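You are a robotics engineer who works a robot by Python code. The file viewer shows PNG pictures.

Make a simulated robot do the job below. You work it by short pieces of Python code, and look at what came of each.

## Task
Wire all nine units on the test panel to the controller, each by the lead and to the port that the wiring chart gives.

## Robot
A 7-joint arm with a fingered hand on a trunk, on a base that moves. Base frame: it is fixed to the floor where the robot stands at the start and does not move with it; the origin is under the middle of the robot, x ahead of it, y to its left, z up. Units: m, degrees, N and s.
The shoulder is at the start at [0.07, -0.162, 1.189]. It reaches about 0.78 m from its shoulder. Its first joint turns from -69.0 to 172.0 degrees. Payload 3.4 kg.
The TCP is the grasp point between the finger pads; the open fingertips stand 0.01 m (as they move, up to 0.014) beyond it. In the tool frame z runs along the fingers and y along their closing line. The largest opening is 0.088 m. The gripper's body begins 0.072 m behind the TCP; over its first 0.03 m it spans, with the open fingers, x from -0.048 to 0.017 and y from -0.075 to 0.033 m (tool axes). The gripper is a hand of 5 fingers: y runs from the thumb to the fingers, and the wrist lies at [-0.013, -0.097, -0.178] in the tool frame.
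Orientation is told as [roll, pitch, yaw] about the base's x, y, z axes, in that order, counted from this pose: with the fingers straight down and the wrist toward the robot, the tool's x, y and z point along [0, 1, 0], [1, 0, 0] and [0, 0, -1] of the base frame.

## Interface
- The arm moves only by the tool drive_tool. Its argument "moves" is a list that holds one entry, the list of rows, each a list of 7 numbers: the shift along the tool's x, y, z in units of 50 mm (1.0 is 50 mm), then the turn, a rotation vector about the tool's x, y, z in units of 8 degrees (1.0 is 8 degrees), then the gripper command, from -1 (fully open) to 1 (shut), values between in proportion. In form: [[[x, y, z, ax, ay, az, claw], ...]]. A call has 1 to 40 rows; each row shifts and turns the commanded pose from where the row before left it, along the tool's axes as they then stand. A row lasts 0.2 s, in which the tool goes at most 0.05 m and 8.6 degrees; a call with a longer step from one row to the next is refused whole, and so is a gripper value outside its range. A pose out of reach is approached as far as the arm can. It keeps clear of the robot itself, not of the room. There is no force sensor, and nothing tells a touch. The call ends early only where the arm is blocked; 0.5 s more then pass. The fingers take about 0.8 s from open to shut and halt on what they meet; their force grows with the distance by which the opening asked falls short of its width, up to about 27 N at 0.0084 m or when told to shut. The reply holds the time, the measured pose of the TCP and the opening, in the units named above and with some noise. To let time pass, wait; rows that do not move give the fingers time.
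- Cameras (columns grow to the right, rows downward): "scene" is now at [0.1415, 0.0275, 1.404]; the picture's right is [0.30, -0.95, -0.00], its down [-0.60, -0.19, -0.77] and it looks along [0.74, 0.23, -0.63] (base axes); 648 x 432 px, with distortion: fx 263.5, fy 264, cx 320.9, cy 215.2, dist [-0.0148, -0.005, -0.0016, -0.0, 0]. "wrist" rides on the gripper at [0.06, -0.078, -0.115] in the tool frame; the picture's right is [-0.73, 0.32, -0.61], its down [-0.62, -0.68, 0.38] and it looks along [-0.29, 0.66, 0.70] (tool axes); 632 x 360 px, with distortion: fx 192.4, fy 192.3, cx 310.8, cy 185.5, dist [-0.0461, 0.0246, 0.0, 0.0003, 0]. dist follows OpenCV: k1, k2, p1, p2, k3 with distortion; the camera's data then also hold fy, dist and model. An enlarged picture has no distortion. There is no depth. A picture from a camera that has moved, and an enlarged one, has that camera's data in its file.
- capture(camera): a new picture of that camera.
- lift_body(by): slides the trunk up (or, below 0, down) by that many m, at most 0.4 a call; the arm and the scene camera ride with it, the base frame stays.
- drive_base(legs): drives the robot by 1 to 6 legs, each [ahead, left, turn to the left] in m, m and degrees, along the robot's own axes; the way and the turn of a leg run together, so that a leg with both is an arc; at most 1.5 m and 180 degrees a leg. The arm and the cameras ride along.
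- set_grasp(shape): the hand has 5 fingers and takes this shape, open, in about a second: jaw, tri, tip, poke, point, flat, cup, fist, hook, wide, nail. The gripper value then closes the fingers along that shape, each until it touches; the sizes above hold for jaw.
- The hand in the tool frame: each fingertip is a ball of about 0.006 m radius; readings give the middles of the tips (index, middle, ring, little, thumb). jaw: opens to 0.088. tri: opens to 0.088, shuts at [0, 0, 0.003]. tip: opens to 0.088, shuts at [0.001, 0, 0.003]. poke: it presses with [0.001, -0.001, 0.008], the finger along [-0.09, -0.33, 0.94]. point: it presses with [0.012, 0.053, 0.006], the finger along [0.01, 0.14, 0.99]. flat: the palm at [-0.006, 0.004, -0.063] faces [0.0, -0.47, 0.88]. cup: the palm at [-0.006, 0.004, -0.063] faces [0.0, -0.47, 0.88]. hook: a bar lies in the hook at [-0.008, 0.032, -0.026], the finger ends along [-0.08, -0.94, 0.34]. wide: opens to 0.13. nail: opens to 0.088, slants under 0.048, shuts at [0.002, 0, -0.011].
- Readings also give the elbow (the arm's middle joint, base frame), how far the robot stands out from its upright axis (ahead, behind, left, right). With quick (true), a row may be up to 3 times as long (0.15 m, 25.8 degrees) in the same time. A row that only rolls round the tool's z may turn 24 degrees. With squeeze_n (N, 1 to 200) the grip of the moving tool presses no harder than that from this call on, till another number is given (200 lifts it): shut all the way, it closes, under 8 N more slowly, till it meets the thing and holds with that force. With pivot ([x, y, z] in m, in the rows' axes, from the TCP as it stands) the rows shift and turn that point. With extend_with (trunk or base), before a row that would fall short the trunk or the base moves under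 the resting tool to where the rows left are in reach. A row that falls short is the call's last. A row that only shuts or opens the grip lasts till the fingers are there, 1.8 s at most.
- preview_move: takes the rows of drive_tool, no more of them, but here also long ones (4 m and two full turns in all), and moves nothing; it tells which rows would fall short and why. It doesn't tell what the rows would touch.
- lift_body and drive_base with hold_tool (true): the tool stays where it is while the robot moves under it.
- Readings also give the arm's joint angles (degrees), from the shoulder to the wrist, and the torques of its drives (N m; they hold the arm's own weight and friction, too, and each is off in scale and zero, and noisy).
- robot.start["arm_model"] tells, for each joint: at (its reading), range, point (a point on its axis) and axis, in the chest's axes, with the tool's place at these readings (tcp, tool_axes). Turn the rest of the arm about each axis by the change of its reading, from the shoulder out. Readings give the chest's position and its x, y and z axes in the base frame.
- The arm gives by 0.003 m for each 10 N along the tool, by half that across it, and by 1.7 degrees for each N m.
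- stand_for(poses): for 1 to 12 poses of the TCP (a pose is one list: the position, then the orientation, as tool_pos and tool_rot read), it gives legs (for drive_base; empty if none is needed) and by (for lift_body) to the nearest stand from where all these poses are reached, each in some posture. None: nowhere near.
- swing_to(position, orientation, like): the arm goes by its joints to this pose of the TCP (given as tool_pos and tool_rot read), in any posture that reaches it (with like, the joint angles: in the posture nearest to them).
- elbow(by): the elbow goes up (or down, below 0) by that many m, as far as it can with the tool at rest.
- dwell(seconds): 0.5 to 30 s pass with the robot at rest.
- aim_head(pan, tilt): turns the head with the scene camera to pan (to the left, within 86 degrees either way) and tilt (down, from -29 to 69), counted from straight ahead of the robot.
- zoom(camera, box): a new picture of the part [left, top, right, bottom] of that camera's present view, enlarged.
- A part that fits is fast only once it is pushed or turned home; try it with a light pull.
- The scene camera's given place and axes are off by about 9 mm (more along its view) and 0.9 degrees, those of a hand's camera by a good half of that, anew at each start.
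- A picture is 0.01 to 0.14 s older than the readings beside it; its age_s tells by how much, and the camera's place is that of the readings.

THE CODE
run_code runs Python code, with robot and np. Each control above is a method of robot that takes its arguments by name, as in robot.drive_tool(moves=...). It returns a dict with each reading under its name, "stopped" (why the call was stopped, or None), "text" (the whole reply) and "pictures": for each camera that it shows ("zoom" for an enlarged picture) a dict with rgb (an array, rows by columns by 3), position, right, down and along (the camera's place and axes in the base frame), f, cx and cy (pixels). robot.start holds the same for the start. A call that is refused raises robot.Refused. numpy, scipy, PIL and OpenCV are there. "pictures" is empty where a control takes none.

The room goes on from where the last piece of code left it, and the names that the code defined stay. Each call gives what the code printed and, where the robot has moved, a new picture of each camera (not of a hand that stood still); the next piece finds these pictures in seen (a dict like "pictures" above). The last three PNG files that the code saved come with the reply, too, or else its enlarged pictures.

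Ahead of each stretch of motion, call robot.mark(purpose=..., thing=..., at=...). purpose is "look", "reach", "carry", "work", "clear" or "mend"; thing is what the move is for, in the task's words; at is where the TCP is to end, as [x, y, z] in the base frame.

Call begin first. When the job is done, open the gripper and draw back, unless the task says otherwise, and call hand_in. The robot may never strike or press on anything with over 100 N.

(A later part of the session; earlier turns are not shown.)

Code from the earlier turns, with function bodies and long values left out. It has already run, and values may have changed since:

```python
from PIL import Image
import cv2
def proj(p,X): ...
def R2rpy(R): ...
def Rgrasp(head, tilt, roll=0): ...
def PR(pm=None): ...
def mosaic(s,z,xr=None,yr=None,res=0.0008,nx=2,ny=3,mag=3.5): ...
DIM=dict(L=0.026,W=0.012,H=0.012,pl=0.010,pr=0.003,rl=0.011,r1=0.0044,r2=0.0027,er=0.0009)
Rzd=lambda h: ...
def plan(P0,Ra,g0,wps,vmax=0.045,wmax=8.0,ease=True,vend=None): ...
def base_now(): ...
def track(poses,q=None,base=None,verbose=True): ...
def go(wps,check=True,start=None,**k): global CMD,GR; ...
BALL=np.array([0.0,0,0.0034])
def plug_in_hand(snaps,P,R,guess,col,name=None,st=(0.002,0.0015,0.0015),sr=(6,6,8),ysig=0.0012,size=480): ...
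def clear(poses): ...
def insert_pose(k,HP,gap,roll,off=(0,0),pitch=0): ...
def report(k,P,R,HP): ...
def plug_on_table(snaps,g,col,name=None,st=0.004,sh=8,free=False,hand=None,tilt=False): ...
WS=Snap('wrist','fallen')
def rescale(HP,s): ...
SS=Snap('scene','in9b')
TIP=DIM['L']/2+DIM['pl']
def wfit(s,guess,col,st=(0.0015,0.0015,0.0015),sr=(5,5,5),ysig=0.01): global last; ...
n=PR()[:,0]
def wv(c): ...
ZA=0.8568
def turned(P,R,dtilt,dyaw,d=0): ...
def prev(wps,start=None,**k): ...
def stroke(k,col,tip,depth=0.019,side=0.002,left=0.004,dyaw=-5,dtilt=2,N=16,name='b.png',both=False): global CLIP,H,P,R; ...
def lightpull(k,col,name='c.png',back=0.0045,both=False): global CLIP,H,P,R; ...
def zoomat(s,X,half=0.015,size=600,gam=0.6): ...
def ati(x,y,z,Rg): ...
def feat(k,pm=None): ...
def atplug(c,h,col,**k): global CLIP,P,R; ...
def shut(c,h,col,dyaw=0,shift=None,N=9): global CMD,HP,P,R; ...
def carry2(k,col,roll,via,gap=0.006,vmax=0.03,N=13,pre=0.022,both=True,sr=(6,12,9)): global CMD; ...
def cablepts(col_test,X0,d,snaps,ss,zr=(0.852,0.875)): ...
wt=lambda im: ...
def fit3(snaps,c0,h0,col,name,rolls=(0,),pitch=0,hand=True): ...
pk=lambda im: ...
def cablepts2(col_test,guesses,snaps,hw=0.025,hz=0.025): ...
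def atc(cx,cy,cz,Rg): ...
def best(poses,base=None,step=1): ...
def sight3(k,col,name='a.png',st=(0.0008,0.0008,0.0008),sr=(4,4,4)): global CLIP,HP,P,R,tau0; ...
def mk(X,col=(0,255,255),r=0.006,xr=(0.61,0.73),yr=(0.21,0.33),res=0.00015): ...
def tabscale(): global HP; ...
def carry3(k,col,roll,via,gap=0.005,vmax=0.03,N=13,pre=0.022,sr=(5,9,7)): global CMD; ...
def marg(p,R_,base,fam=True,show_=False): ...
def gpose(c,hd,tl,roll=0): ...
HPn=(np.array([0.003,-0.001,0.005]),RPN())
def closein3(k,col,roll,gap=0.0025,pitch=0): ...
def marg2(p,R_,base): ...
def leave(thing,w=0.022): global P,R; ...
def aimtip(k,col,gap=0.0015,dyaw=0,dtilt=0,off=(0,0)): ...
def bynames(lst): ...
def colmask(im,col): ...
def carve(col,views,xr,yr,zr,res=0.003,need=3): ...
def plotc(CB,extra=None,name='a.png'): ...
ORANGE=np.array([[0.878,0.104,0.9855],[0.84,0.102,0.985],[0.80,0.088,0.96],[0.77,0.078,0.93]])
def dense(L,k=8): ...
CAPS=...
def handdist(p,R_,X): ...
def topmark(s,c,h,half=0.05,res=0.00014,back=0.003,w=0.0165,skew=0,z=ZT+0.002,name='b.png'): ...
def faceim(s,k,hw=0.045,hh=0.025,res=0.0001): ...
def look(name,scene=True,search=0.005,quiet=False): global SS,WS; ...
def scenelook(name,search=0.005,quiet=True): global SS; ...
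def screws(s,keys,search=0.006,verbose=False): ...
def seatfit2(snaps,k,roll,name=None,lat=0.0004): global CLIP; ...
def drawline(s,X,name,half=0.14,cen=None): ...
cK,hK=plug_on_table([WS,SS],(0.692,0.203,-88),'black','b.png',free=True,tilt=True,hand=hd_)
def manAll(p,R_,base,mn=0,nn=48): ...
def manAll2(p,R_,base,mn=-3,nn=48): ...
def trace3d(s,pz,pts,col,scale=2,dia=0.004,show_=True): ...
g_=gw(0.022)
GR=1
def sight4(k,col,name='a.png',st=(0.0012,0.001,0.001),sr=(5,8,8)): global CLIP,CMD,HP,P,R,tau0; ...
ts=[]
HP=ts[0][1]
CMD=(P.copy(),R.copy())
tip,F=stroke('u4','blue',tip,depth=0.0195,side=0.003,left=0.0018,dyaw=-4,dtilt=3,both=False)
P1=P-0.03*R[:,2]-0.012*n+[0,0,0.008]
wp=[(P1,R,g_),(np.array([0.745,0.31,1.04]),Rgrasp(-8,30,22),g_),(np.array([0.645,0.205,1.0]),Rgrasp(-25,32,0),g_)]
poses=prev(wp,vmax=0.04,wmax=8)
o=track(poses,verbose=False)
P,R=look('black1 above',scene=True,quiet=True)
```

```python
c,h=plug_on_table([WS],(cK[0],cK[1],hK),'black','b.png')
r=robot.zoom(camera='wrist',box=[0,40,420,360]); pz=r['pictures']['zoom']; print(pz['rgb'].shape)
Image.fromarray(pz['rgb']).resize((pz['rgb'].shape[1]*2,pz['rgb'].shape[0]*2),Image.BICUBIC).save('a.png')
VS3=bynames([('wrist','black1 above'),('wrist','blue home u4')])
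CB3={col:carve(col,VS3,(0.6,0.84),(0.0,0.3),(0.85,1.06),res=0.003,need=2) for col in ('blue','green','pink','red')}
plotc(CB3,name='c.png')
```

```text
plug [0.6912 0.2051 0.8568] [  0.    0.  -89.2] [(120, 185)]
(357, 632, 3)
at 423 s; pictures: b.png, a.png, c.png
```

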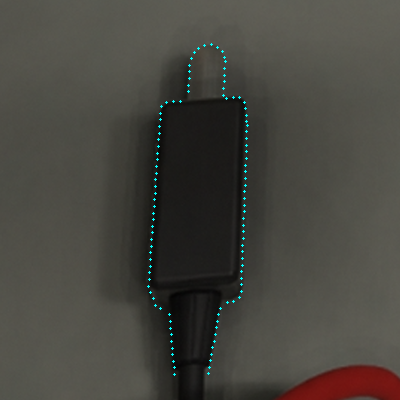

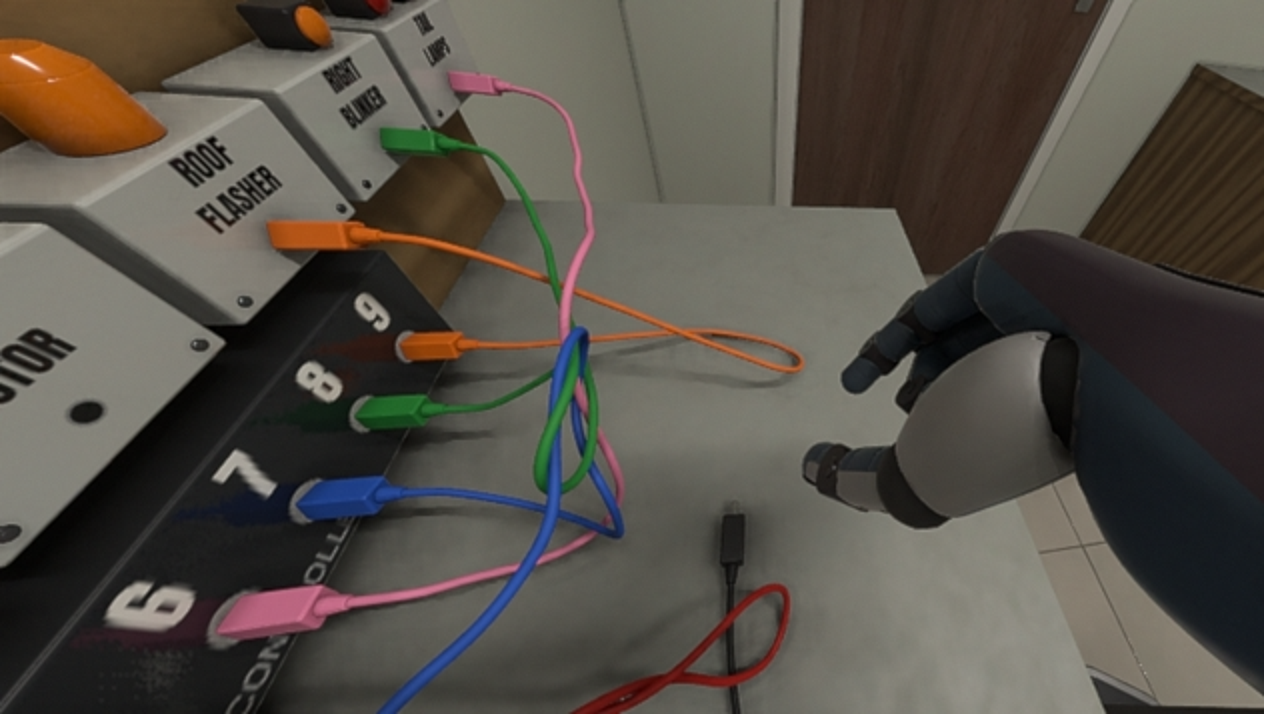

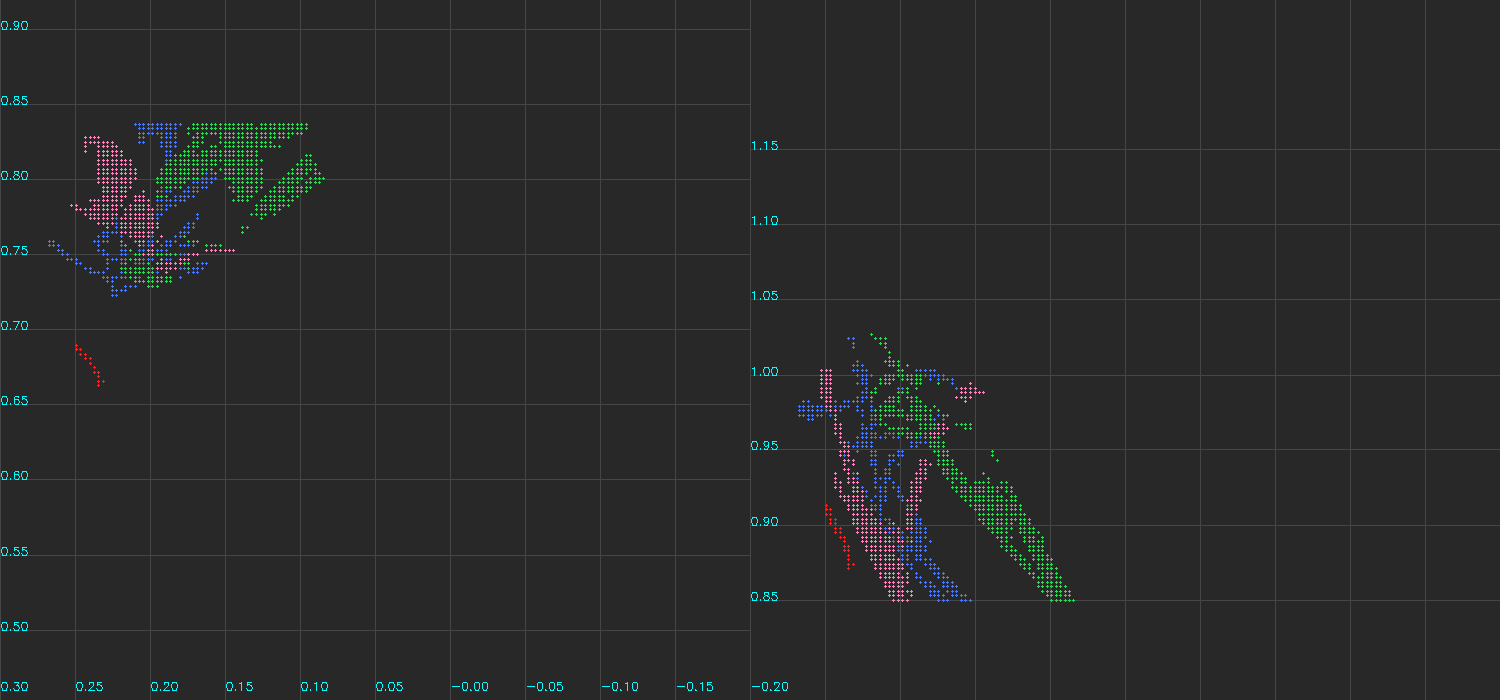

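```python
pts=[(395,700),(440,663),(490,613),(525,570),(548,525),(555,470),(558,390),(570,340)]
o,out=trace3d(WS,pz,pts,'blue'); BL=np.array([o+d*0.0036/w for d,w in out]); print(np.round(BL,3))
pts=[(690,660),(740,608),(772,587),(786,612),(770,655),(730,680),(700,679)]
o,out=trace3d(WS,pz,pts,'red'); RL=np.array([o+d*0.0036/w for d,w in out]); print(np.round(RL,3))
for col in ('blue','green','pink'):
    X=CB3[col]; m=(X[:,0]<0.775)&(X[:,2]>0.94); print(col,np.round(X[m].min(0),3),np.round(X[m].max(0),3))
Image.fromarray(pz['rgb']).save('a.png')
```

```text
[[0.76  0.266 0.975]
 [0.755 0.259 0.972]
 [0.749 0.248 0.97 ]
 [0.743 0.238 0.972]
 [0.738 0.228 0.979]
 [0.74  0.212 0.982]
 [0.754 0.176 0.973]
 [0.741 0.173 1.   ]]
[[0.703 0.259 0.893]
 [0.683 0.241 0.884]
 [0.668 0.231 0.863]
 [0.661 0.24  0.84 ]
 [0.669 0.259 0.855]
 [0.686 0.268 0.878]
 [0.7   0.266 0.871]]
blue [0.723 0.162 0.94 ] [0.774 0.267 1.024]
green [0.729 0.135 0.943] [0.774 0.219 1.027]
pink [0.741 0.144 0.94 ] [0.774 0.24  0.994]
at 423 s; pictures: a.png
```

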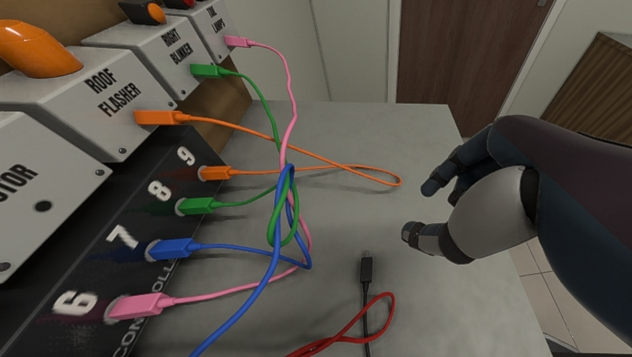

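```python
BLUE=dense(np.array([[0.862,0.362,0.9855],[0.825,0.358,0.985],[0.80,0.335,0.982],[0.778,0.298,0.978],[0.76,0.266,0.975],[0.743,0.238,0.973],[0.738,0.212,0.982],[0.74,0.185,0.998],[0.742,0.168,0.998],[0.745,0.165,0.975],[0.74,0.19,0.945],[0.735,0.21,0.92]]))
GRN2=dense(np.array([[0.845,0.02,0.985],[0.81,0.06,0.985],[0.78,0.12,0.975],[0.745,0.17,0.975],[0.735,0.215,0.975],[0.745,0.215,0.99],[0.74,0.18,0.995],[0.76,0.15,0.96],[0.80,0.15,0.915],[0.835,0.146,0.903]]))
PNK2=dense(np.array([[0.85,-0.066,0.985],[0.81,-0.03,0.99],[0.775,0.06,0.995],[0.755,0.15,0.99],[0.74,0.185,0.955],[0.745,0.21,0.915],[0.79,0.228,0.90],[0.835,0.232,0.903]]))
RD3=dense(np.array([[0.84,0.274,0.985],[0.80,0.274,0.97],[0.76,0.274,0.935],[0.72,0.268,0.90],[0.70,0.257,0.893],[0.683,0.241,0.884],[0.668,0.233,0.866],[0.664,0.245,0.854],[0.669,0.259,0.856],[0.686,0.268,0.876],[0.72,0.272,0.895],[0.755,0.285,0.91],[0.79,0.31,0.905],[0.83,0.32,0.903]]))
CAPS[8]=((0.064,-0.086,-0.123),(0.064,-0.086,-0.124),0.016)
ALL=np.vstack([BLUE,GRN2,PNK2])
def overl(s,Xs,name):
    im=np.ascontiguousarray(cv2.resize(s.pic()['rgb'],None,fx=2,fy=2,interpolation=cv2.INTER_CUBIC))
    for X in Xs:
        for uv in proj(s.pic(),X[::2]): cv2.circle(im,(int(2*uv[0]+0.5),int(2*uv[1]+0.5)),2,(0,255,255),-1)
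    Image.fromarray(im).save(name)
overl(WS,[BLUE,GRN2,PNK2,RD3],'a.png'); overl(VS3[1],[BLUE,GRN2,PNK2,RD3],'b.png')
for hd in (-55,-60,-65,-70,-75,-80,-85):
    print(hd,[(tl,handdist(*gpose(c,hd,tl),ALL),handdist(*gpose(c,hd,tl),RD3)) for tl in (28,34)],marg(*gpose(c,hd,32),base_now())[0])
for roll in (0,15,30,45):
    print(roll,[handdist(*insert_pose('u6',HPn,g,roll),ALL) for g in (0.006,-0.0098)],[handdist(*insert_pose('u6',HPn,g,roll),dense(ORANGE)) for g in (0.006,-0.0098)],end=' '); clear([insert_pose('u6',HPn,-0.012,roll)])
```

```text
-55 [(28, (6, 8), (-5, 1)), (34, (6, 8), (-10, 1))] 28
-60 [(28, (9, 8), (-2, 1)), (34, (5, 8), (-8, 1))] 21
-65 [(28, (10, 7), (-3, 4)), (34, (5, 8), (-6, 4))] 16
-70 [(28, (1, 7), (-6, 4)), (34, (8, 8), (-8, 4))] 11
-75 [(28, (-9, 7), (-8, 4)), (34, (-1, 7), (-10, 4))] 9
-80 [(28, (-19, 7), (-10, 4)), (34, (-12, 7), (-12, 4))] 8
-85 [(28, (-28, 7), (-13, 7)), (34, (-24, 7), (-14, 7))] 6
0 [(22, 6), (33, 3)] [(56, 2), (56, 2)] clear of panel 19.9 mm (part 0, row 0), of table 129.9 mm
15 [(17, 3), (27, 6)] [(50, 2), (50, 2)] clear of panel 19.9 mm (part 0, row 0), of table 122.8 mm
30 [(8, 3), (20, 6)] [(41, 2), (38, 2)] clear of panel 19.9 mm (part 0, row 0), of table 115.7 mm
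45 [(0, 6), (13, 6)] [(30, 2), (24, 2)] clear of panel 19.9 mm (part 0, row 0), of table 109.3 mm
at 423 s; pictures: a.png, b.png
```

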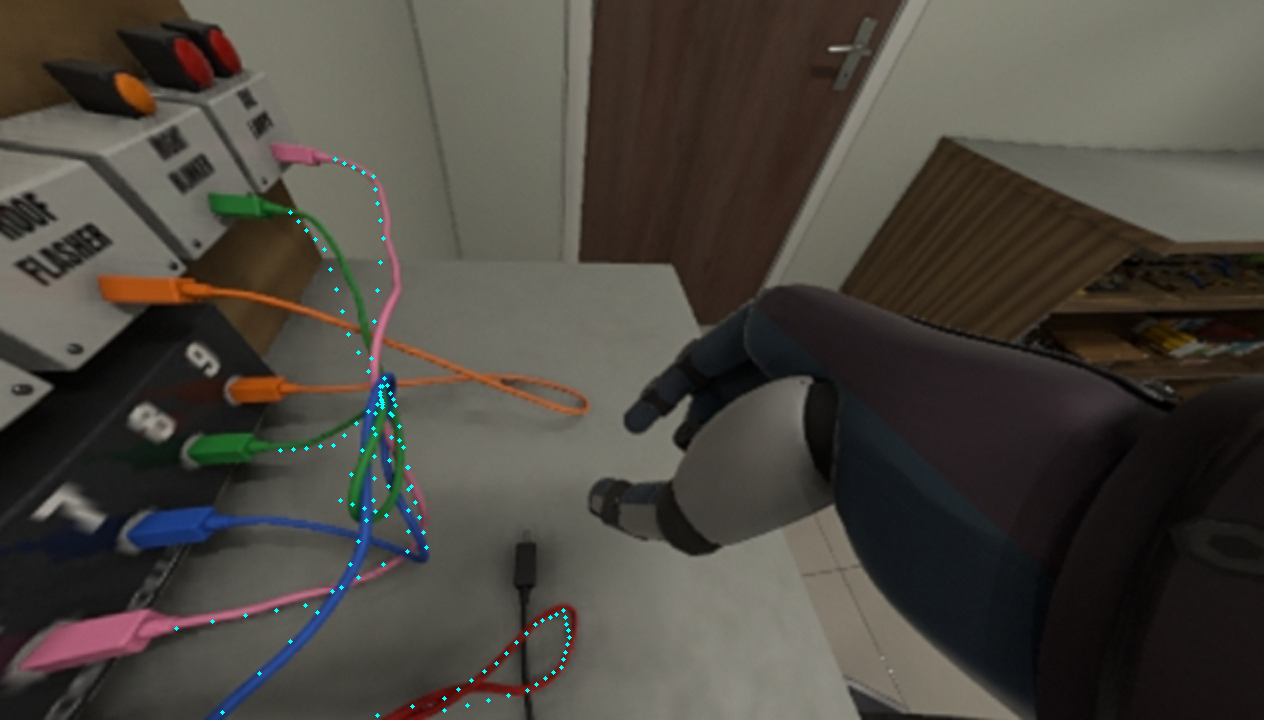

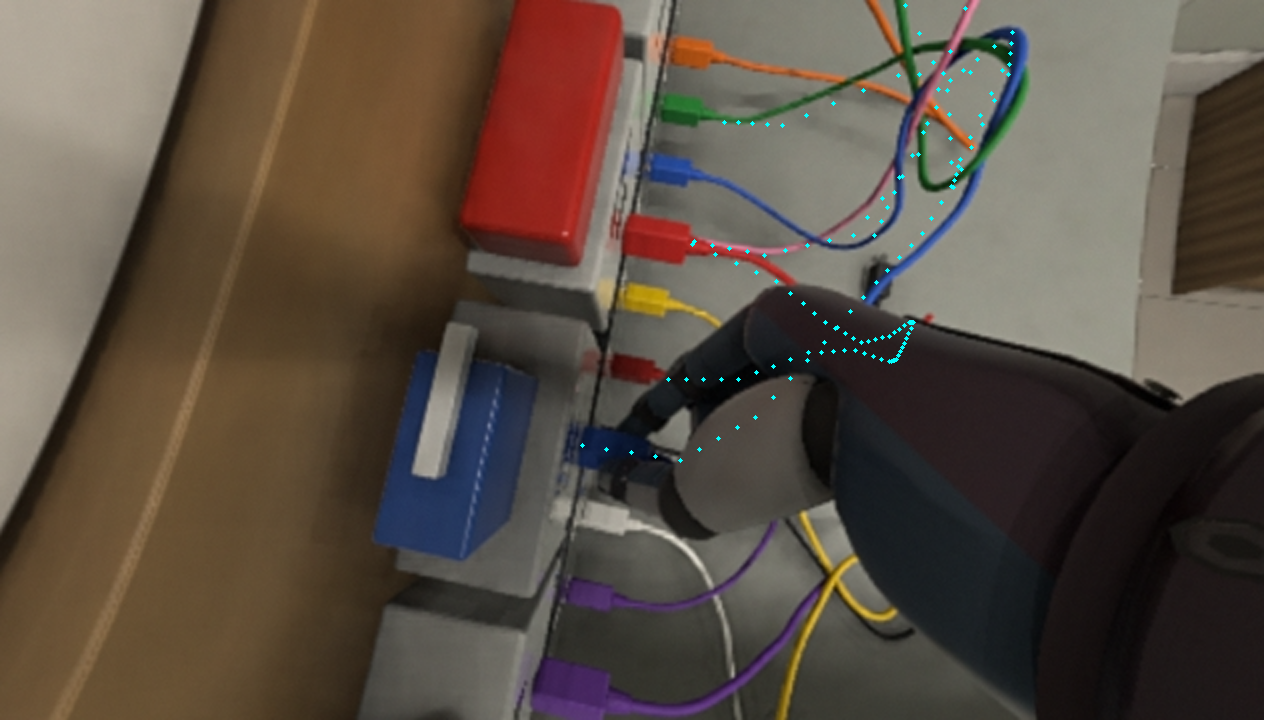

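```python
c,h=np.array([0.6908,0.2051,ZA]),-89.1
Rg=Rgrasp(-72,33); Pg=np.array([c[0],c[1],ZA])+Rzd(h)@[-0.002,0,0.0005]-Rg@BALL
via=[(np.array([0.662,0.205,0.955]),Rgrasp(-58,33),g_),(Pg+[-0.003,0,0.04],Rgrasp(-70,33),g_)]
poses=prev(via+[(Pg+[0,0,0.015],Rg,g_),(Pg,Rg,g_)],vmax=0.025,wmax=7.5); print([handdist(p,R_,ALL) for p,R_ in poses]); print([handdist(p,R_,RD3)[0] for p,R_ in poses])
go(via+[(Pg+[0,0,0.015],Rg,g_),(Pg,Rg,g_)],start=(P,R),vmax=0.025,wmax=7.5)
c,h,f=atplug(c,h,'black')
Image.fromarray(WS.pic()['rgb']).resize((1264,720),Image.BICUBIC).save('c.png')
```

```text
10 every row is in reach

[(70, 0), (65, 0), (58, 0), (53, 0), (48, 1), (33, 1), (20, 1), (9, 7), (6, 7), (5, 7)]
[106, 99, 89, 76, 63, 44, 30, 12, -2, -8]
{'t': 425.3, 'tool_pos': [0.6895, 0.2097, 0.8597], 'tool_rot': [32.9, 0.0, -162.0], 'width': 0.0213, 'stopped': None, 'joint angles': [70.8, 30.8, 146.3, 61.6, 12.4, 47.0, -11.0]}
   err mm [-0.7  0.8 -0.5] deg [0.1  0.03 0.  ]
wrist: no features
tool [0.6871 0.2086 0.8616] [  32.98   -0.06 -162.07] cmd-true [ 3.1  0.3 -1.5]
plug [0.6896 0.2045 0.8568] [  0.    0.  -89.5] [(104, 171)]
index,thumb [[  3.  -17.7   1.8]
 [ -6.9  15.5   2.5]] skew 17.5
at 425 s; pictures: scene, wrist, a.png, b.png, c.png
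```

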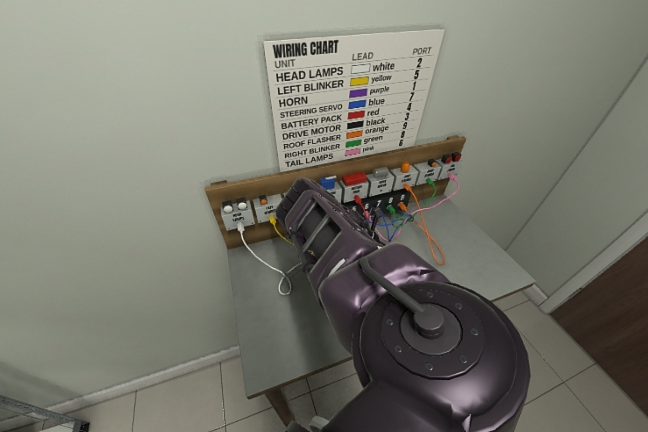

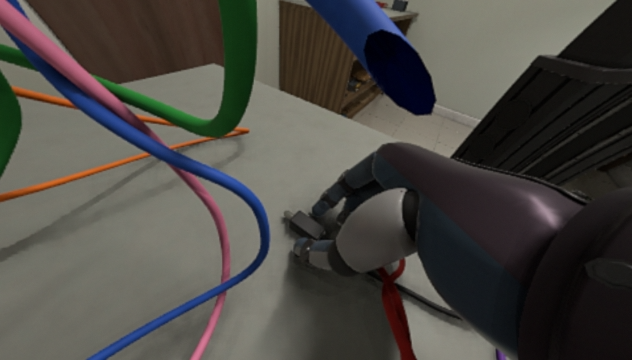

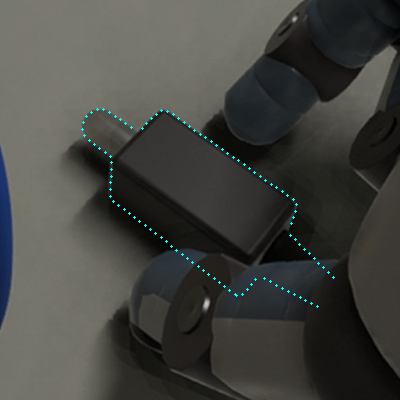

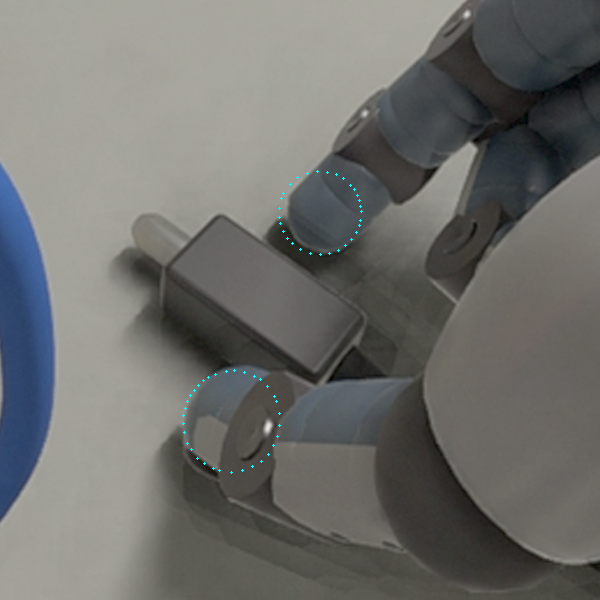

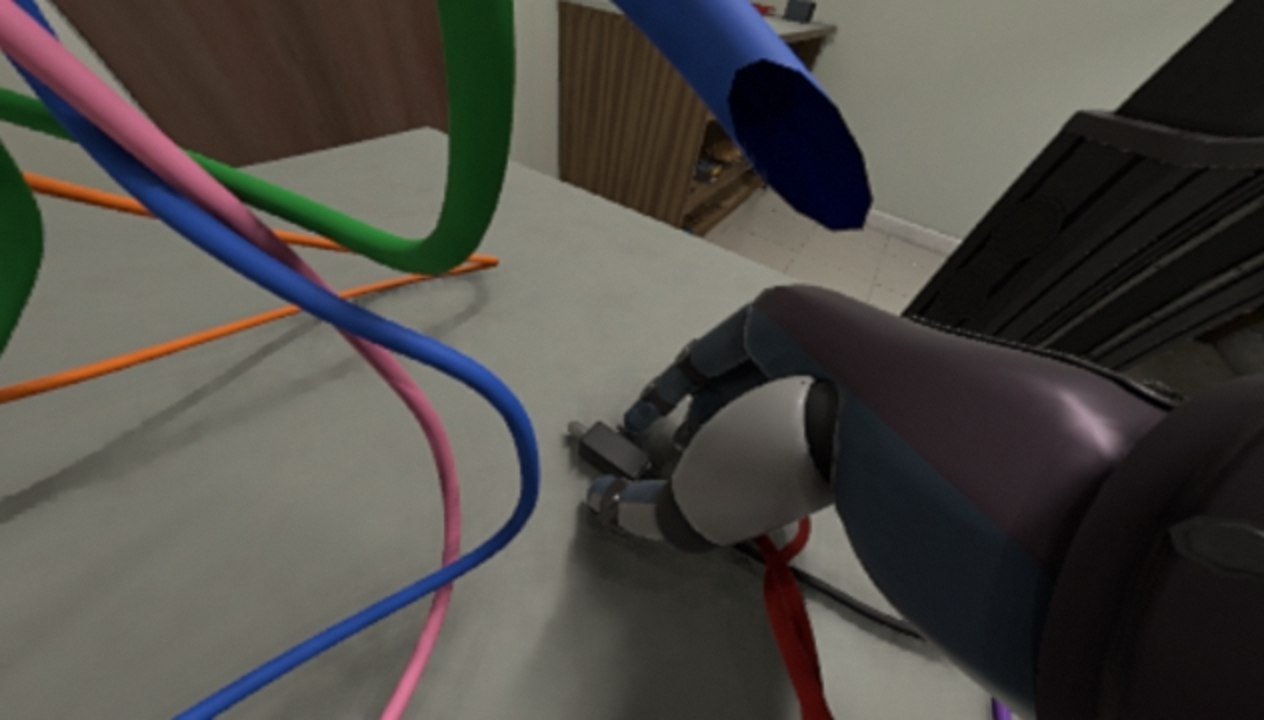

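```python
Pn,Rn=turned(CMD[0],CMD[1],0,-8); rows,_=plan(CMD[0],CMD[1],GR,[(Pn,Rn,GR)],vmax=0.01,wmax=7.5,ease=False); print(robot.preview_move(moves=[rows])['text'][:100])
shut(c,h,'black',dyaw=-8,shift=(-0.0008,0.0008,-0.0006)); tabscale()
Image.fromarray(WS.pic()['rgb']).resize((1264,720),Image.BICUBIC).save('b.png')
```

```text
every row is in reach
fingertips at the last pose, as now bent (base frame): [[0.674, 0.204, 0.856],
{'t': 426.8, 'tool_pos': [0.6915, 0.2117, 0.861], 'tool_rot': [32.9, 0.1, -170.2], 'width': 0.0073, 'stopped': None, 'joint angles': [68.0, 33.8, 147.5, 52.5, 15.6, 57.4, -7.6]}
[0.0003, 0.0106, 0.0044] [0.0013, -0.0121, 0.0025]
wrist: no features
tool [0.6892 0.211  0.8605] [  32.93    0.09 -170.21] cmd-true [ 2.  -1.3 -0.9]
in hand c [ 2.5 -0.2  5.7] tip [21.   2.3 18.4] roll,pitch,yaw vs nominal [-1.2 -0.7 -6.4] [(74, 176)] | index,thumb in plug [ -1.3 -11.   -0.4] [-4.1 11.5  2.3]
plug at [0.6903 0.2059 0.857 ]
scale 1.001632702932016 [ 2.4 -0.1  5.9]
at 427 s; pictures: scene, wrist, a.png, b.png
```

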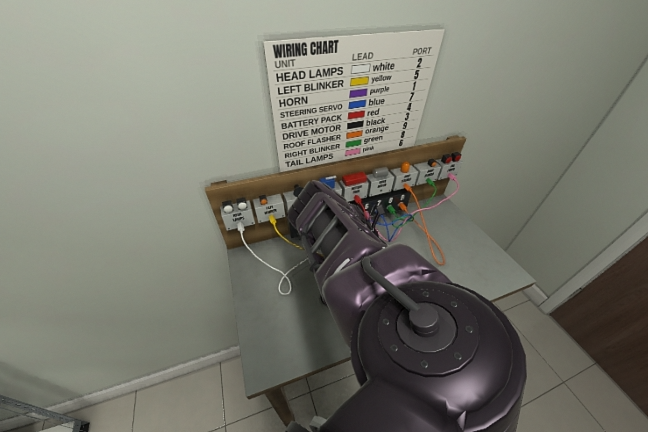

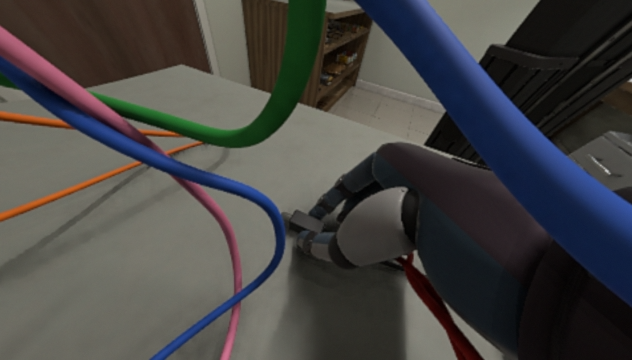

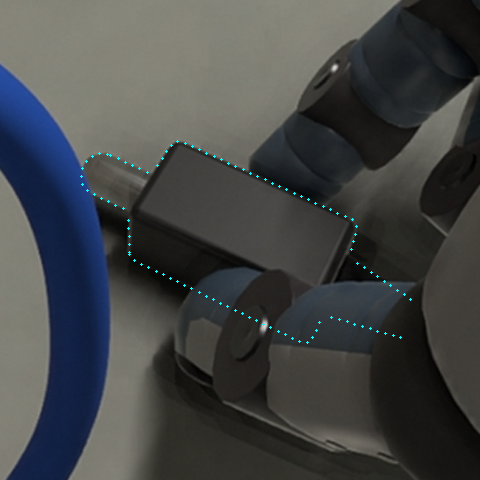

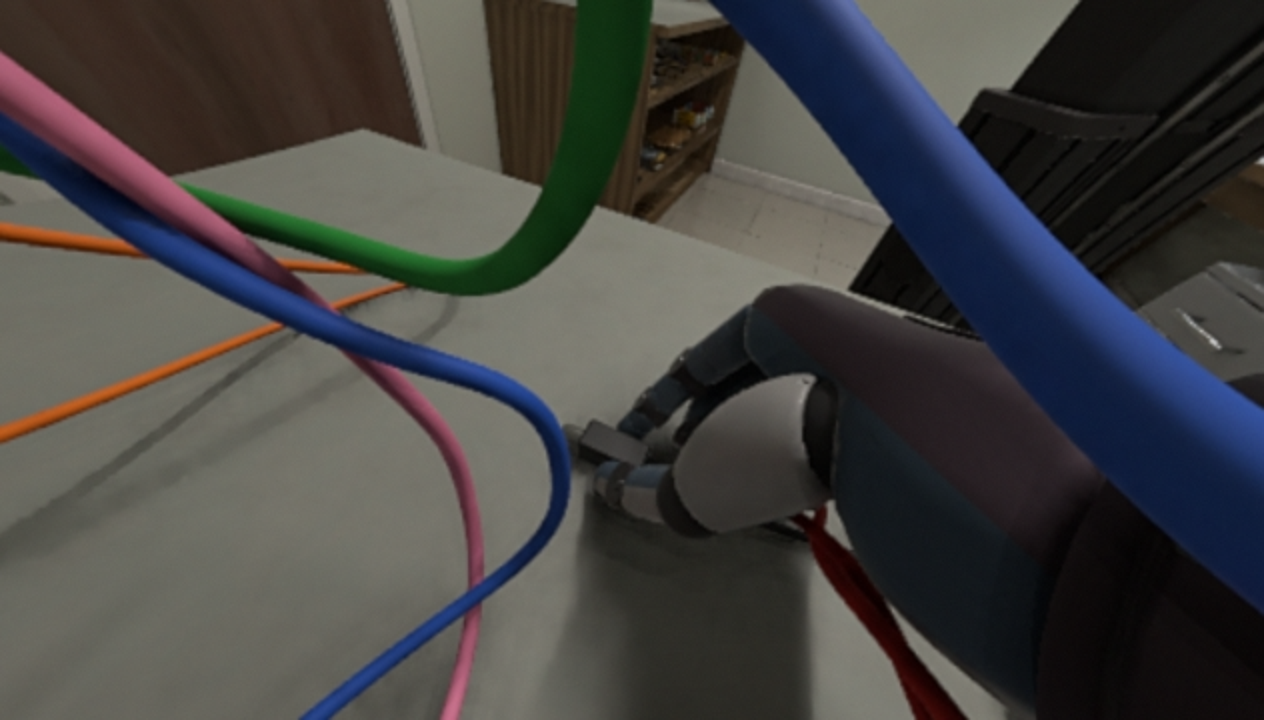

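```python
via=[(np.array([0.687,0.212,0.889]),Rgrasp(-76,33),1),(np.array([0.645,0.207,0.902]),Rgrasp(-62,33),1),(np.array([0.608,0.205,0.92]),Rgrasp(-45,33),1),(np.array([0.635,0.20,1.01]),Rgrasp(-18,33,5),1)]
Pi,Ri=insert_pose('u6',HP,0.006,15); print(np.round(R2rpy(Ri),1))
via2=[(np.array([0.715,0.195,1.055]),Rgrasp(0,33,10),1),(Pi-0.03*n+[0,0,0.05],Ri,1),(Pi-0.005*n+[0,0,0.01],Ri,1),(Pi,Ri,1)]
st=(np.array(last['tool_pos']),R)
poses=prev(via+via2+[(Pi+0.018*n,Ri,1)],start=st,vmax=0.028,wmax=7.5); clear(poses); o=track(poses); print([handdist(p,R_,ALL)[0] for p,R_ in poses])
print([round(np.linalg.norm(ALL-(p+R_@(HP[0]+HP[1][:,0]*TIP)),axis=1).min()*1e3) for p,R_ in poses])
```

```text
[ 36.   14.9 -79.7]
20 every row is in reach

clear of panel 17.1 mm (part 0, row 19), of table 20.0 mm
[0.69  0.212 0.876] 12 [ 67.  27. 135.  59.  32.  57. -18.]
[0.679 0.211 0.894] 25 [ 65.  18. 122.  73.  51.  53. -36.]
[0.653 0.208 0.9  ] 29 [ 62.  10. 118.  87.  67.  46. -54.]
[0.632 0.206 0.906] 29 [ 61.   6. 118.  98.  81.  39. -71.]
[0.613 0.206 0.914] 26 [ 61.   3. 120. 107.  98.  33. -93.]
[0.608 0.205 0.925] 25 [  61.    2.  121.  113.  117.   31. -117.]
[0.613 0.203 0.948] 24 [  61.    2.  119.  120.  133.   37. -137.]
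[0.62  0.202 0.975] 19 [  59.    2.  114.  125.  140.   47. -148.]
[0.63  0.201 1.   ] 16 [  57.    4.  110.  128.  144.   58. -156.]
[0.645 0.199 1.021] 12 [  52.    7.  103.  129.  146.   69. -159.]
[0.667 0.198 1.038] 8 [  55.   11.  101.  127.  145.   73. -164.]
[0.692 0.197 1.05 ] 5 [  58.   14.   99.  123.  144.   76. -167.]
[0.719 0.195 1.055] 3 [  58.   18.   97.  118.  144.   78. -169.]
[0.746 0.192 1.053] 3 [  60.   20.   97.  111.  144.   77. -169.]
[0.774 0.189 1.049] 5 [  59.   23.   96.  104.  145.   76. -166.]
[0.8   0.186 1.042] 6 [  59.   26.   96.   97.  146.   74. -166.]
[0.821 0.186 1.026] 9 [  57.   27.   96.   90.  148.   72. -162.]
[0.834 0.187 1.001] 13 [  53.   27.   97.   84.  149.   67. -159.]
[0.847 0.188 0.989] 14 [  52.   28.   97.   79.  150.   64. -156.]
[0.858 0.189 0.989] 16 [  52.   29.   96.   76.  148.   63. -154.]
[-5, 18, 48, 69, 94, 103, 103, 94, 89, 84, 72, 57, 44, 39, 38, 31, 26, 23, 22, 29]
[68, 64, 81, 96, 110, 111, 105, 96, 85, 72, 59, 53, 53, 62, 78, 96, 107, 107, 100, 105]
at 427 s; pictures: scene, wrist
```

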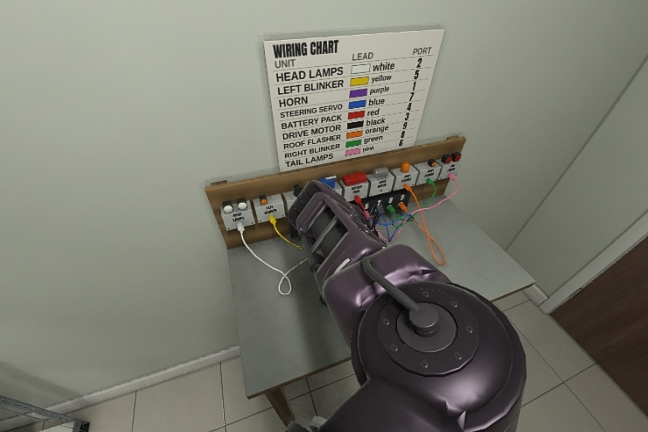

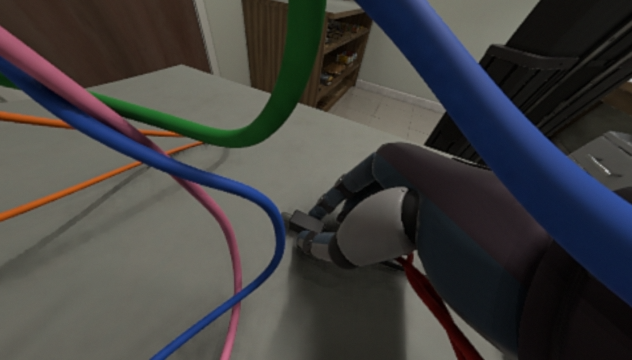

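```python
robot.mark(purpose='carry',thing='black lead to DRIVE MOTOR',at=list(map(float,Pi)))
go(via,start=st,vmax=0.028,wmax=7.5,squeeze_n=13)
P,R=look('black1 up',scene=True,quiet=True)
HP=plug_in_hand([WS],P,R,HP,'black','a.png',(0.0015,0.001,0.0015),(6,10,10))
Image.fromarray(WS.pic()['rgb']).resize((1264,720),Image.BICUBIC).save('b.png')
```

```text
{'t': 429.5, 'tool_pos': [0.6329, 0.1987, 1.0078], 'tool_rot': [32.8, 4.7, -108.2], 'width': 0.0047, 'stopped': None, 'joint angles': [95.0, 25.8, 126.5, 129.5, -11.3, -41.4, -38.1]}
   err mm [-2.1 -1.3 -2.2] deg [-0.22  0.28 -0.18]
tool [0.6322 0.1983 1.0099] [  32.74    4.72 -108.2 ] cmd-true [2.8 1.7 0.1]
in hand c [ 2.2 -0.9  6.8] tip [22.1 -0.1 17.6] roll,pitch,yaw vs nominal [-2.7 -6.3 -1.9] [(94, 179)] | index,thumb in plug [-1.6 -9.8  1.6] [-4.9 11.   2.6]
at 430 s; pictures: scene, wrist, a.png, b.png
```

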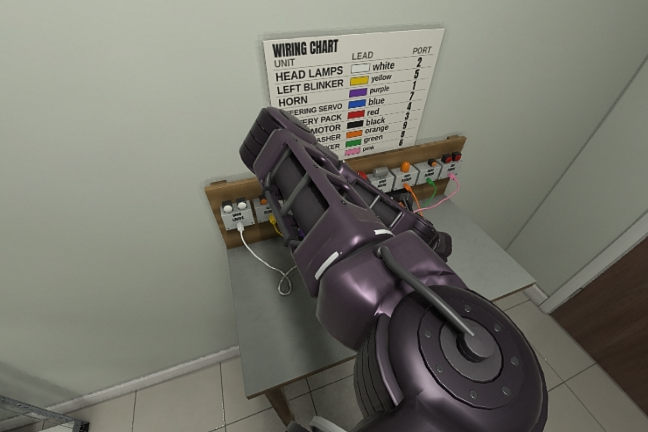

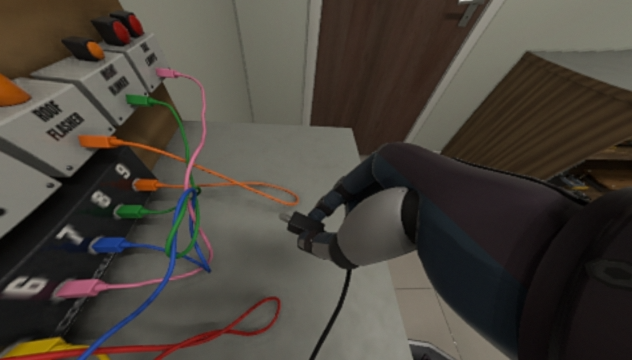

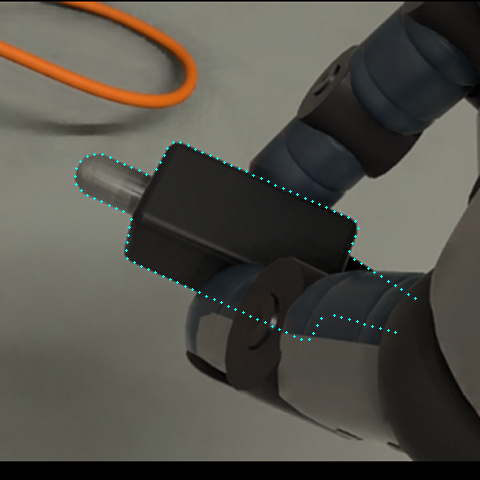

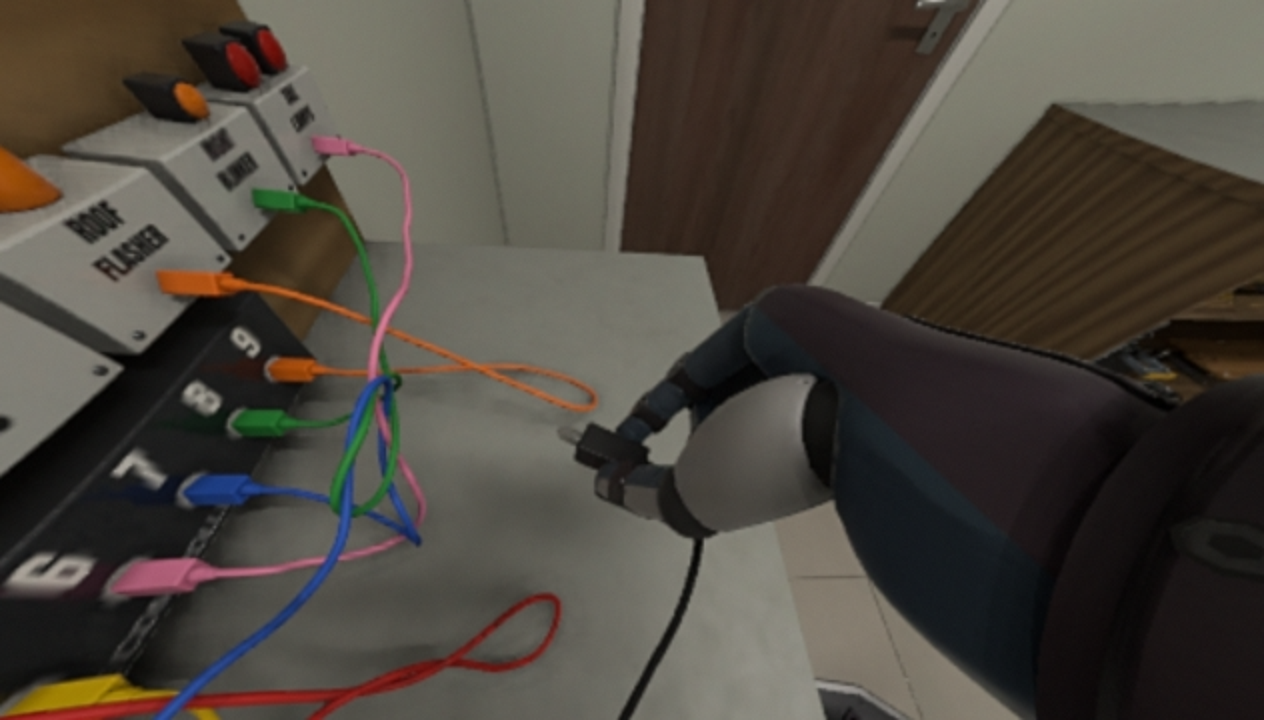

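```python
import inspect
print(P, HP)
Pi,Ri=insert_pose('u6',HP,0.006,15)
print(Pi, n)
```

```text
[0.6322 0.1983 1.0099] (array([ 0.0022, -0.0009,  0.0068]), array([[ 0.8771,  0.0055,  0.4803],
       [ 0.0338, -0.9982, -0.0503],
       [ 0.4791,  0.0603, -0.8757]]))
[0.8399 0.1869 0.9899] [0.9979 0.0646 0.    ]
at 430 s; pictures: none, as the robot has not moved
```

```python
via2=[(np.array([0.715,0.195,1.055]),Rgrasp(0,33,10),1),(Pi-0.03*n+[0,0,0.05],Ri,1),(Pi-0.005*n+[0,0,0.01],Ri,1),(Pi,Ri,1)]
ps=prev(via2,start=(P,R),vmax=0.028,wmax=7.5); clear(ps)
for p,Rr in ps: print(np.round(p,3), handdist(p,Rr,ALL))
from PIL import Image
Image.fromarray(seen['wrist']['rgb']).resize((1264,720)).save('a.png') if 'wrist' in seen else None
```

```text
11 every row is in reach

clear of panel 34.4 mm (part 0, row 10), of table 129.9 mm
[0.643 0.198 1.02 ] (85, 0)
[0.663 0.198 1.036] (75, 2)
[0.686 0.197 1.049] (60, 2)
[0.711 0.195 1.055] (48, 2)
[0.737 0.193 1.054] (39, 2)
[0.763 0.19  1.051] (41, 2)
[0.788 0.187 1.047] (37, 4)
[0.813 0.185 1.038] (36, 4)
[0.827 0.186 1.017] (26, 4)
[0.835 0.187 0.999] (24, 4)
[0.84  0.187 0.99 ] (25, 4)
at 430 s; pictures: scene, wrist, a.png
```

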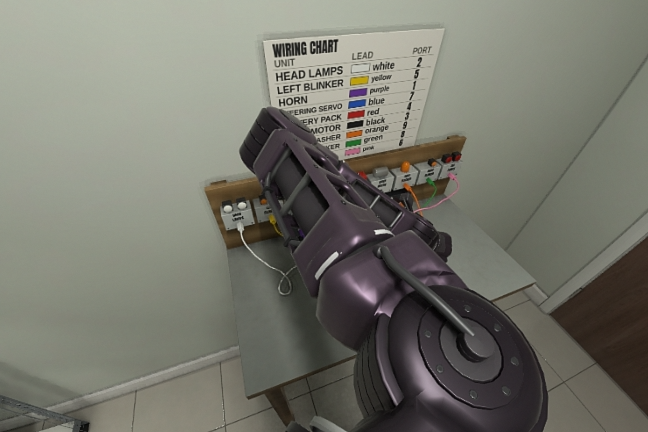

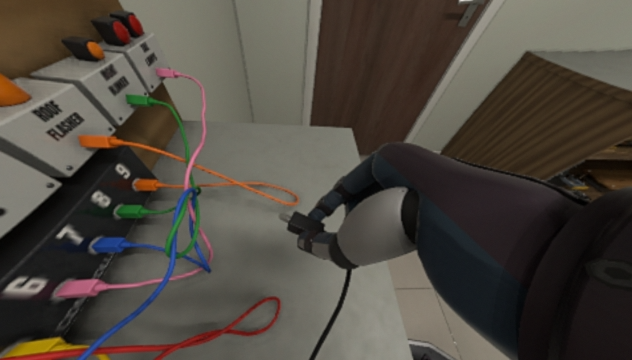

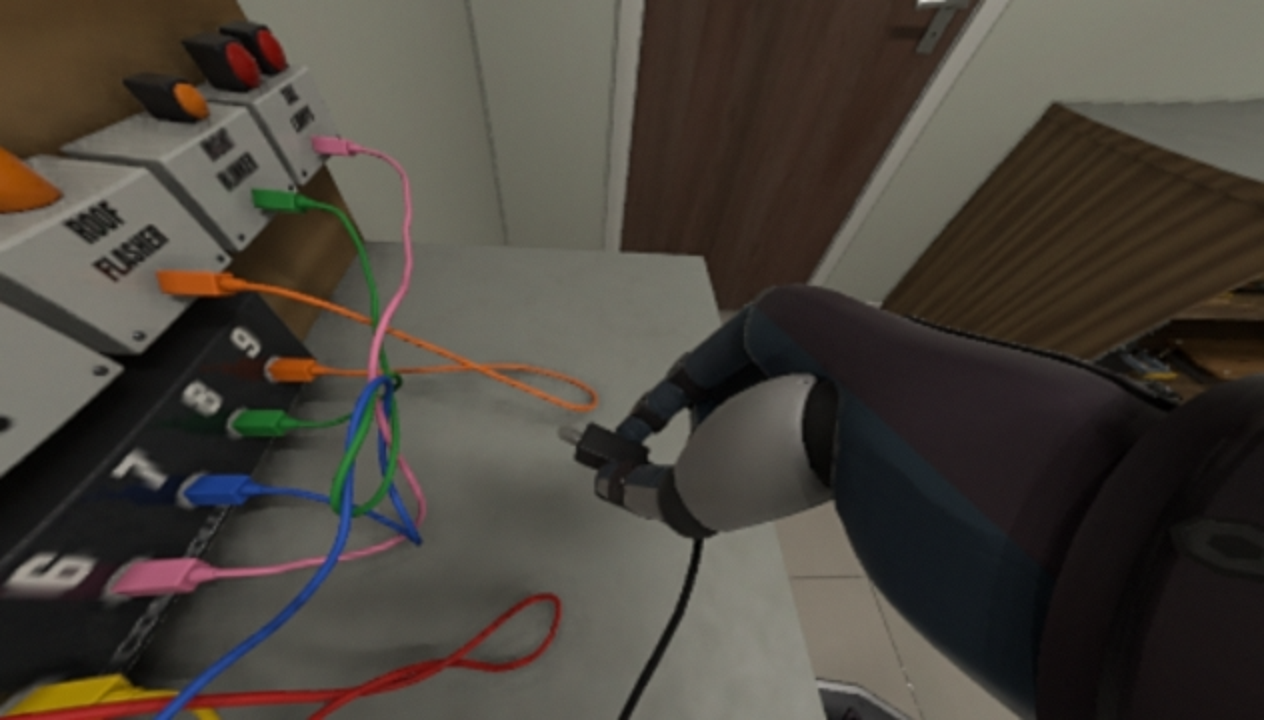

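```python
robot.mark(purpose='carry',thing='black lead to DRIVE MOTOR',at=list(map(float,Pi)))
go(via2,start=(P,R),vmax=0.028,wmax=7.5)
tip=sight4('u6','black')
print(tip,HP)
```

```text
{'t': 433.2, 'tool_pos': [0.8417, 0.1875, 0.9905], 'tool_rot': [29.3, 15.1, -83.9], 'width': 0.0031, 'stopped': None, 'joint angles': [110.7, 49.3, 133.2, 78.3, -68.0, -15.1, -22.0]}
   err mm [1.8 0.6 0.6] deg [ 0.12 -0.12  0.36]
[0.0015, 0.0088, 0.004] [-0.0007, -0.0121, 0.0028]
loc wrist 1 rms mrad 0.01 dpos [-0.8  0.4 -0.3] drot [ 0.01  0.03 -0.  ]
loc scene 11 rms mrad 0.11 dpos [ 0.   0.5 -0. ] drot [-0.05 -0.01 -0.02]
tool [0.8415 0.1875 0.9904] [ 29.32  14.86 -83.87] cmd-true [-1.6 -0.6 -0.5]
in hand c [ 2.1 -0.7  7.7] tip [22.4 -0.1 17.7] roll,pitch,yaw vs nominal [-3.7 -8.8 -1.6] [(92, 179)] | index,thumb in plug [-1.9 -9.7  2.3] [-5.  11.1  3.9]
tip rel u6 (in,left,up) mm [-4.    0.66  0.63] axis yaw 0.1, up 2.6 deg
[-0.004   0.0007  0.0006] (array([ 0.0021, -0.0007,  0.0077]), array([[ 0.8967, -0.0063,  0.4425],
       [ 0.0271, -0.9972, -0.0692],
       [ 0.4417,  0.0741, -0.8941]]))
at 434 s; pictures: scene, wrist, a.png
```

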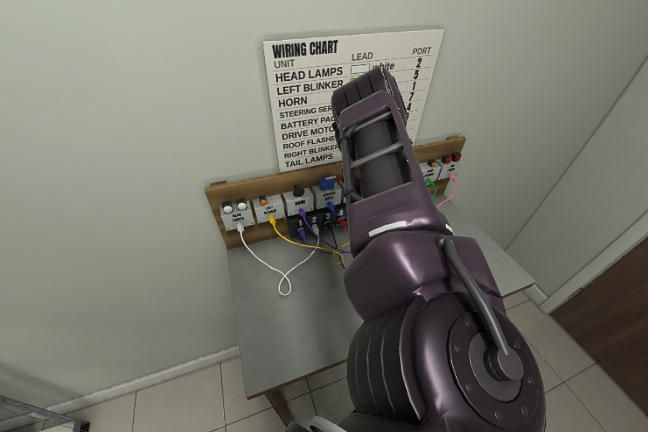

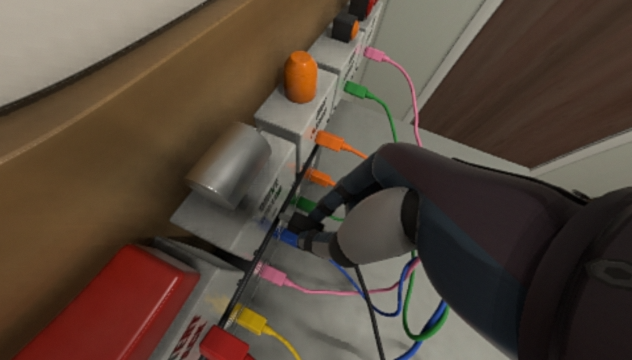

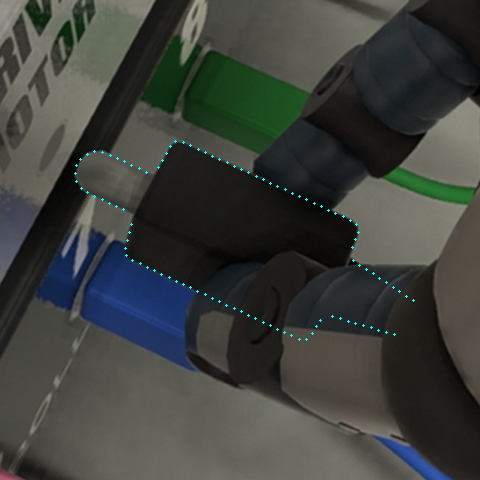

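```python
p=WS.tile(np.array([P+R@HP[0]-0.012*n,feat('u6')+0.008*n]),14,6)
im=np.clip(255*(p['rgb']/255.)**0.7,0,255).astype(np.uint8); p=dict(p,rgb=im)
sc=1.5
im=cv2.resize(im,None,fx=sc,fy=sc,interpolation=cv2.INTER_CUBIC)
Rn=PR()
def dot(X,c,r=2):
    uv=(proj(p,np.array(X).reshape(-1,3))+0.5)*sc-0.5
    for q in uv: cv2.circle(im,(int(round(q[0])),int(round(q[1]))),r,c,-1)
th=np.linspace(0,2*np.pi,24,endpoint=False)
dot([feat('u6')+0.0028*(np.cos(t)*Rn[:,1]+np.sin(t)*Rn[:,2]) for t in th],(255,0,0),1)
dot([feat('u6')-s*n for s in np.arange(0,0.03,0.002)],(255,255,0),1)
tw=P+R@(HP[0]+HP[1][:,0]*TIP)
dot([tw-s*(R@HP[1][:,0]) for s in np.arange(0,0.03,0.002)],(0,255,255),1)
Image.fromarray(im).save('a.png'); print(im.shape, DIM, TIP)
```

```text
(536, 948, 3) {'L': 0.0257, 'W': 0.0125, 'H': 0.0122, 'pl': 0.0098, 'pr': 0.0027, 'rl': 0.01, 'r1': 0.0038, 'r2': 0.00225, 'er': 0.0011} 0.02265
at 434 s; pictures: a.png
```

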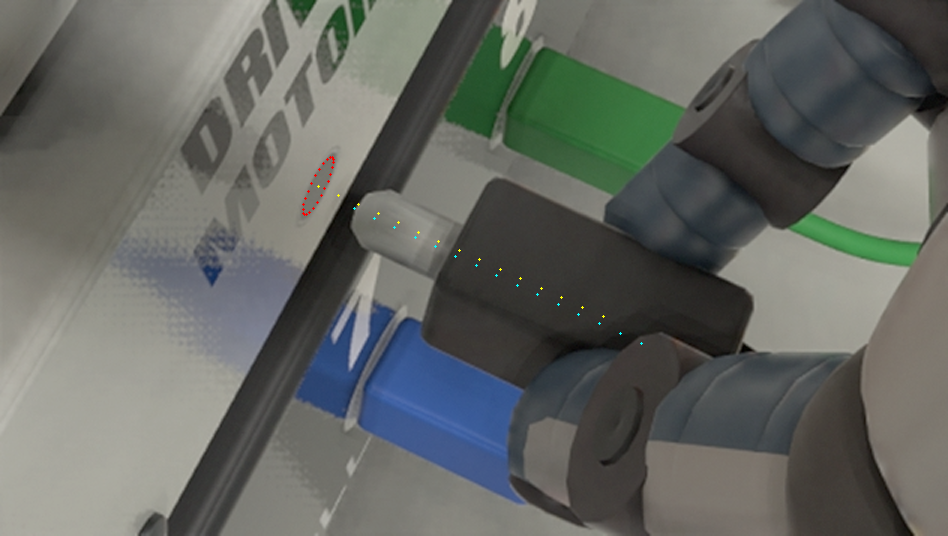

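```python
tip=report('u6',P,R,rescale(HP,0.995))
tip,F=stroke('u6','black',tip,depth=0.0195,side=0.0015,left=0.003,dyaw=-3,dtilt=2)
print(tip,F)
```

```text
tip rel u6 (in,left,up) mm [-4.04  0.84  1.36] axis yaw 0.1, up 2.6 deg
clear of panel 17.6 mm (part 0, row 0), of table 128.0 mm
{'t': 436.3, 'tool_pos': [0.8567, 0.1872, 0.9902], 'tool_rot': [30.2, 14.9, -87.5], 'width': 0.0038, 'stopped': None, 'joint angles': [102.0, 45.5, 132.3, 73.1, -78.6, -17.2, 1.2]}
   err mm [-8.  -5.6 -0.4] deg [ 0.09  0.32 -0.44]
[-0.0001, 0.0103, 0.0043] [-0.0047, -0.0087, 0.0016] force [12.2  3.4  2.8]
wrist: no features
tool [0.8559 0.1861 0.9906] [ 30.22  14.8  -87.54] cmd-true [ 8.7  6.6 -0. ]
in hand c [-2.1  0.7  5. ] tip [16.7 -2.  17.3] roll,pitch,yaw vs nominal [-7.2 -1.8  7. ] [(66, 144)] | index,thumb in plug [ 0.1 -9.8  0.5] [-2.9  9.6  2.6]
tip rel u6 (in,left,up) mm [ 5.37 -0.89 -0.65] axis yaw 6.3, up -1.1 deg
tip rel u6 (in,left,up) mm [ 5.36 -0.66  0.23] axis yaw 6.3, up -1.1 deg
[ 0.0054 -0.0007  0.0002] [12.2  3.4  2.8]
at 436 s; pictures: scene, wrist, b.png
```

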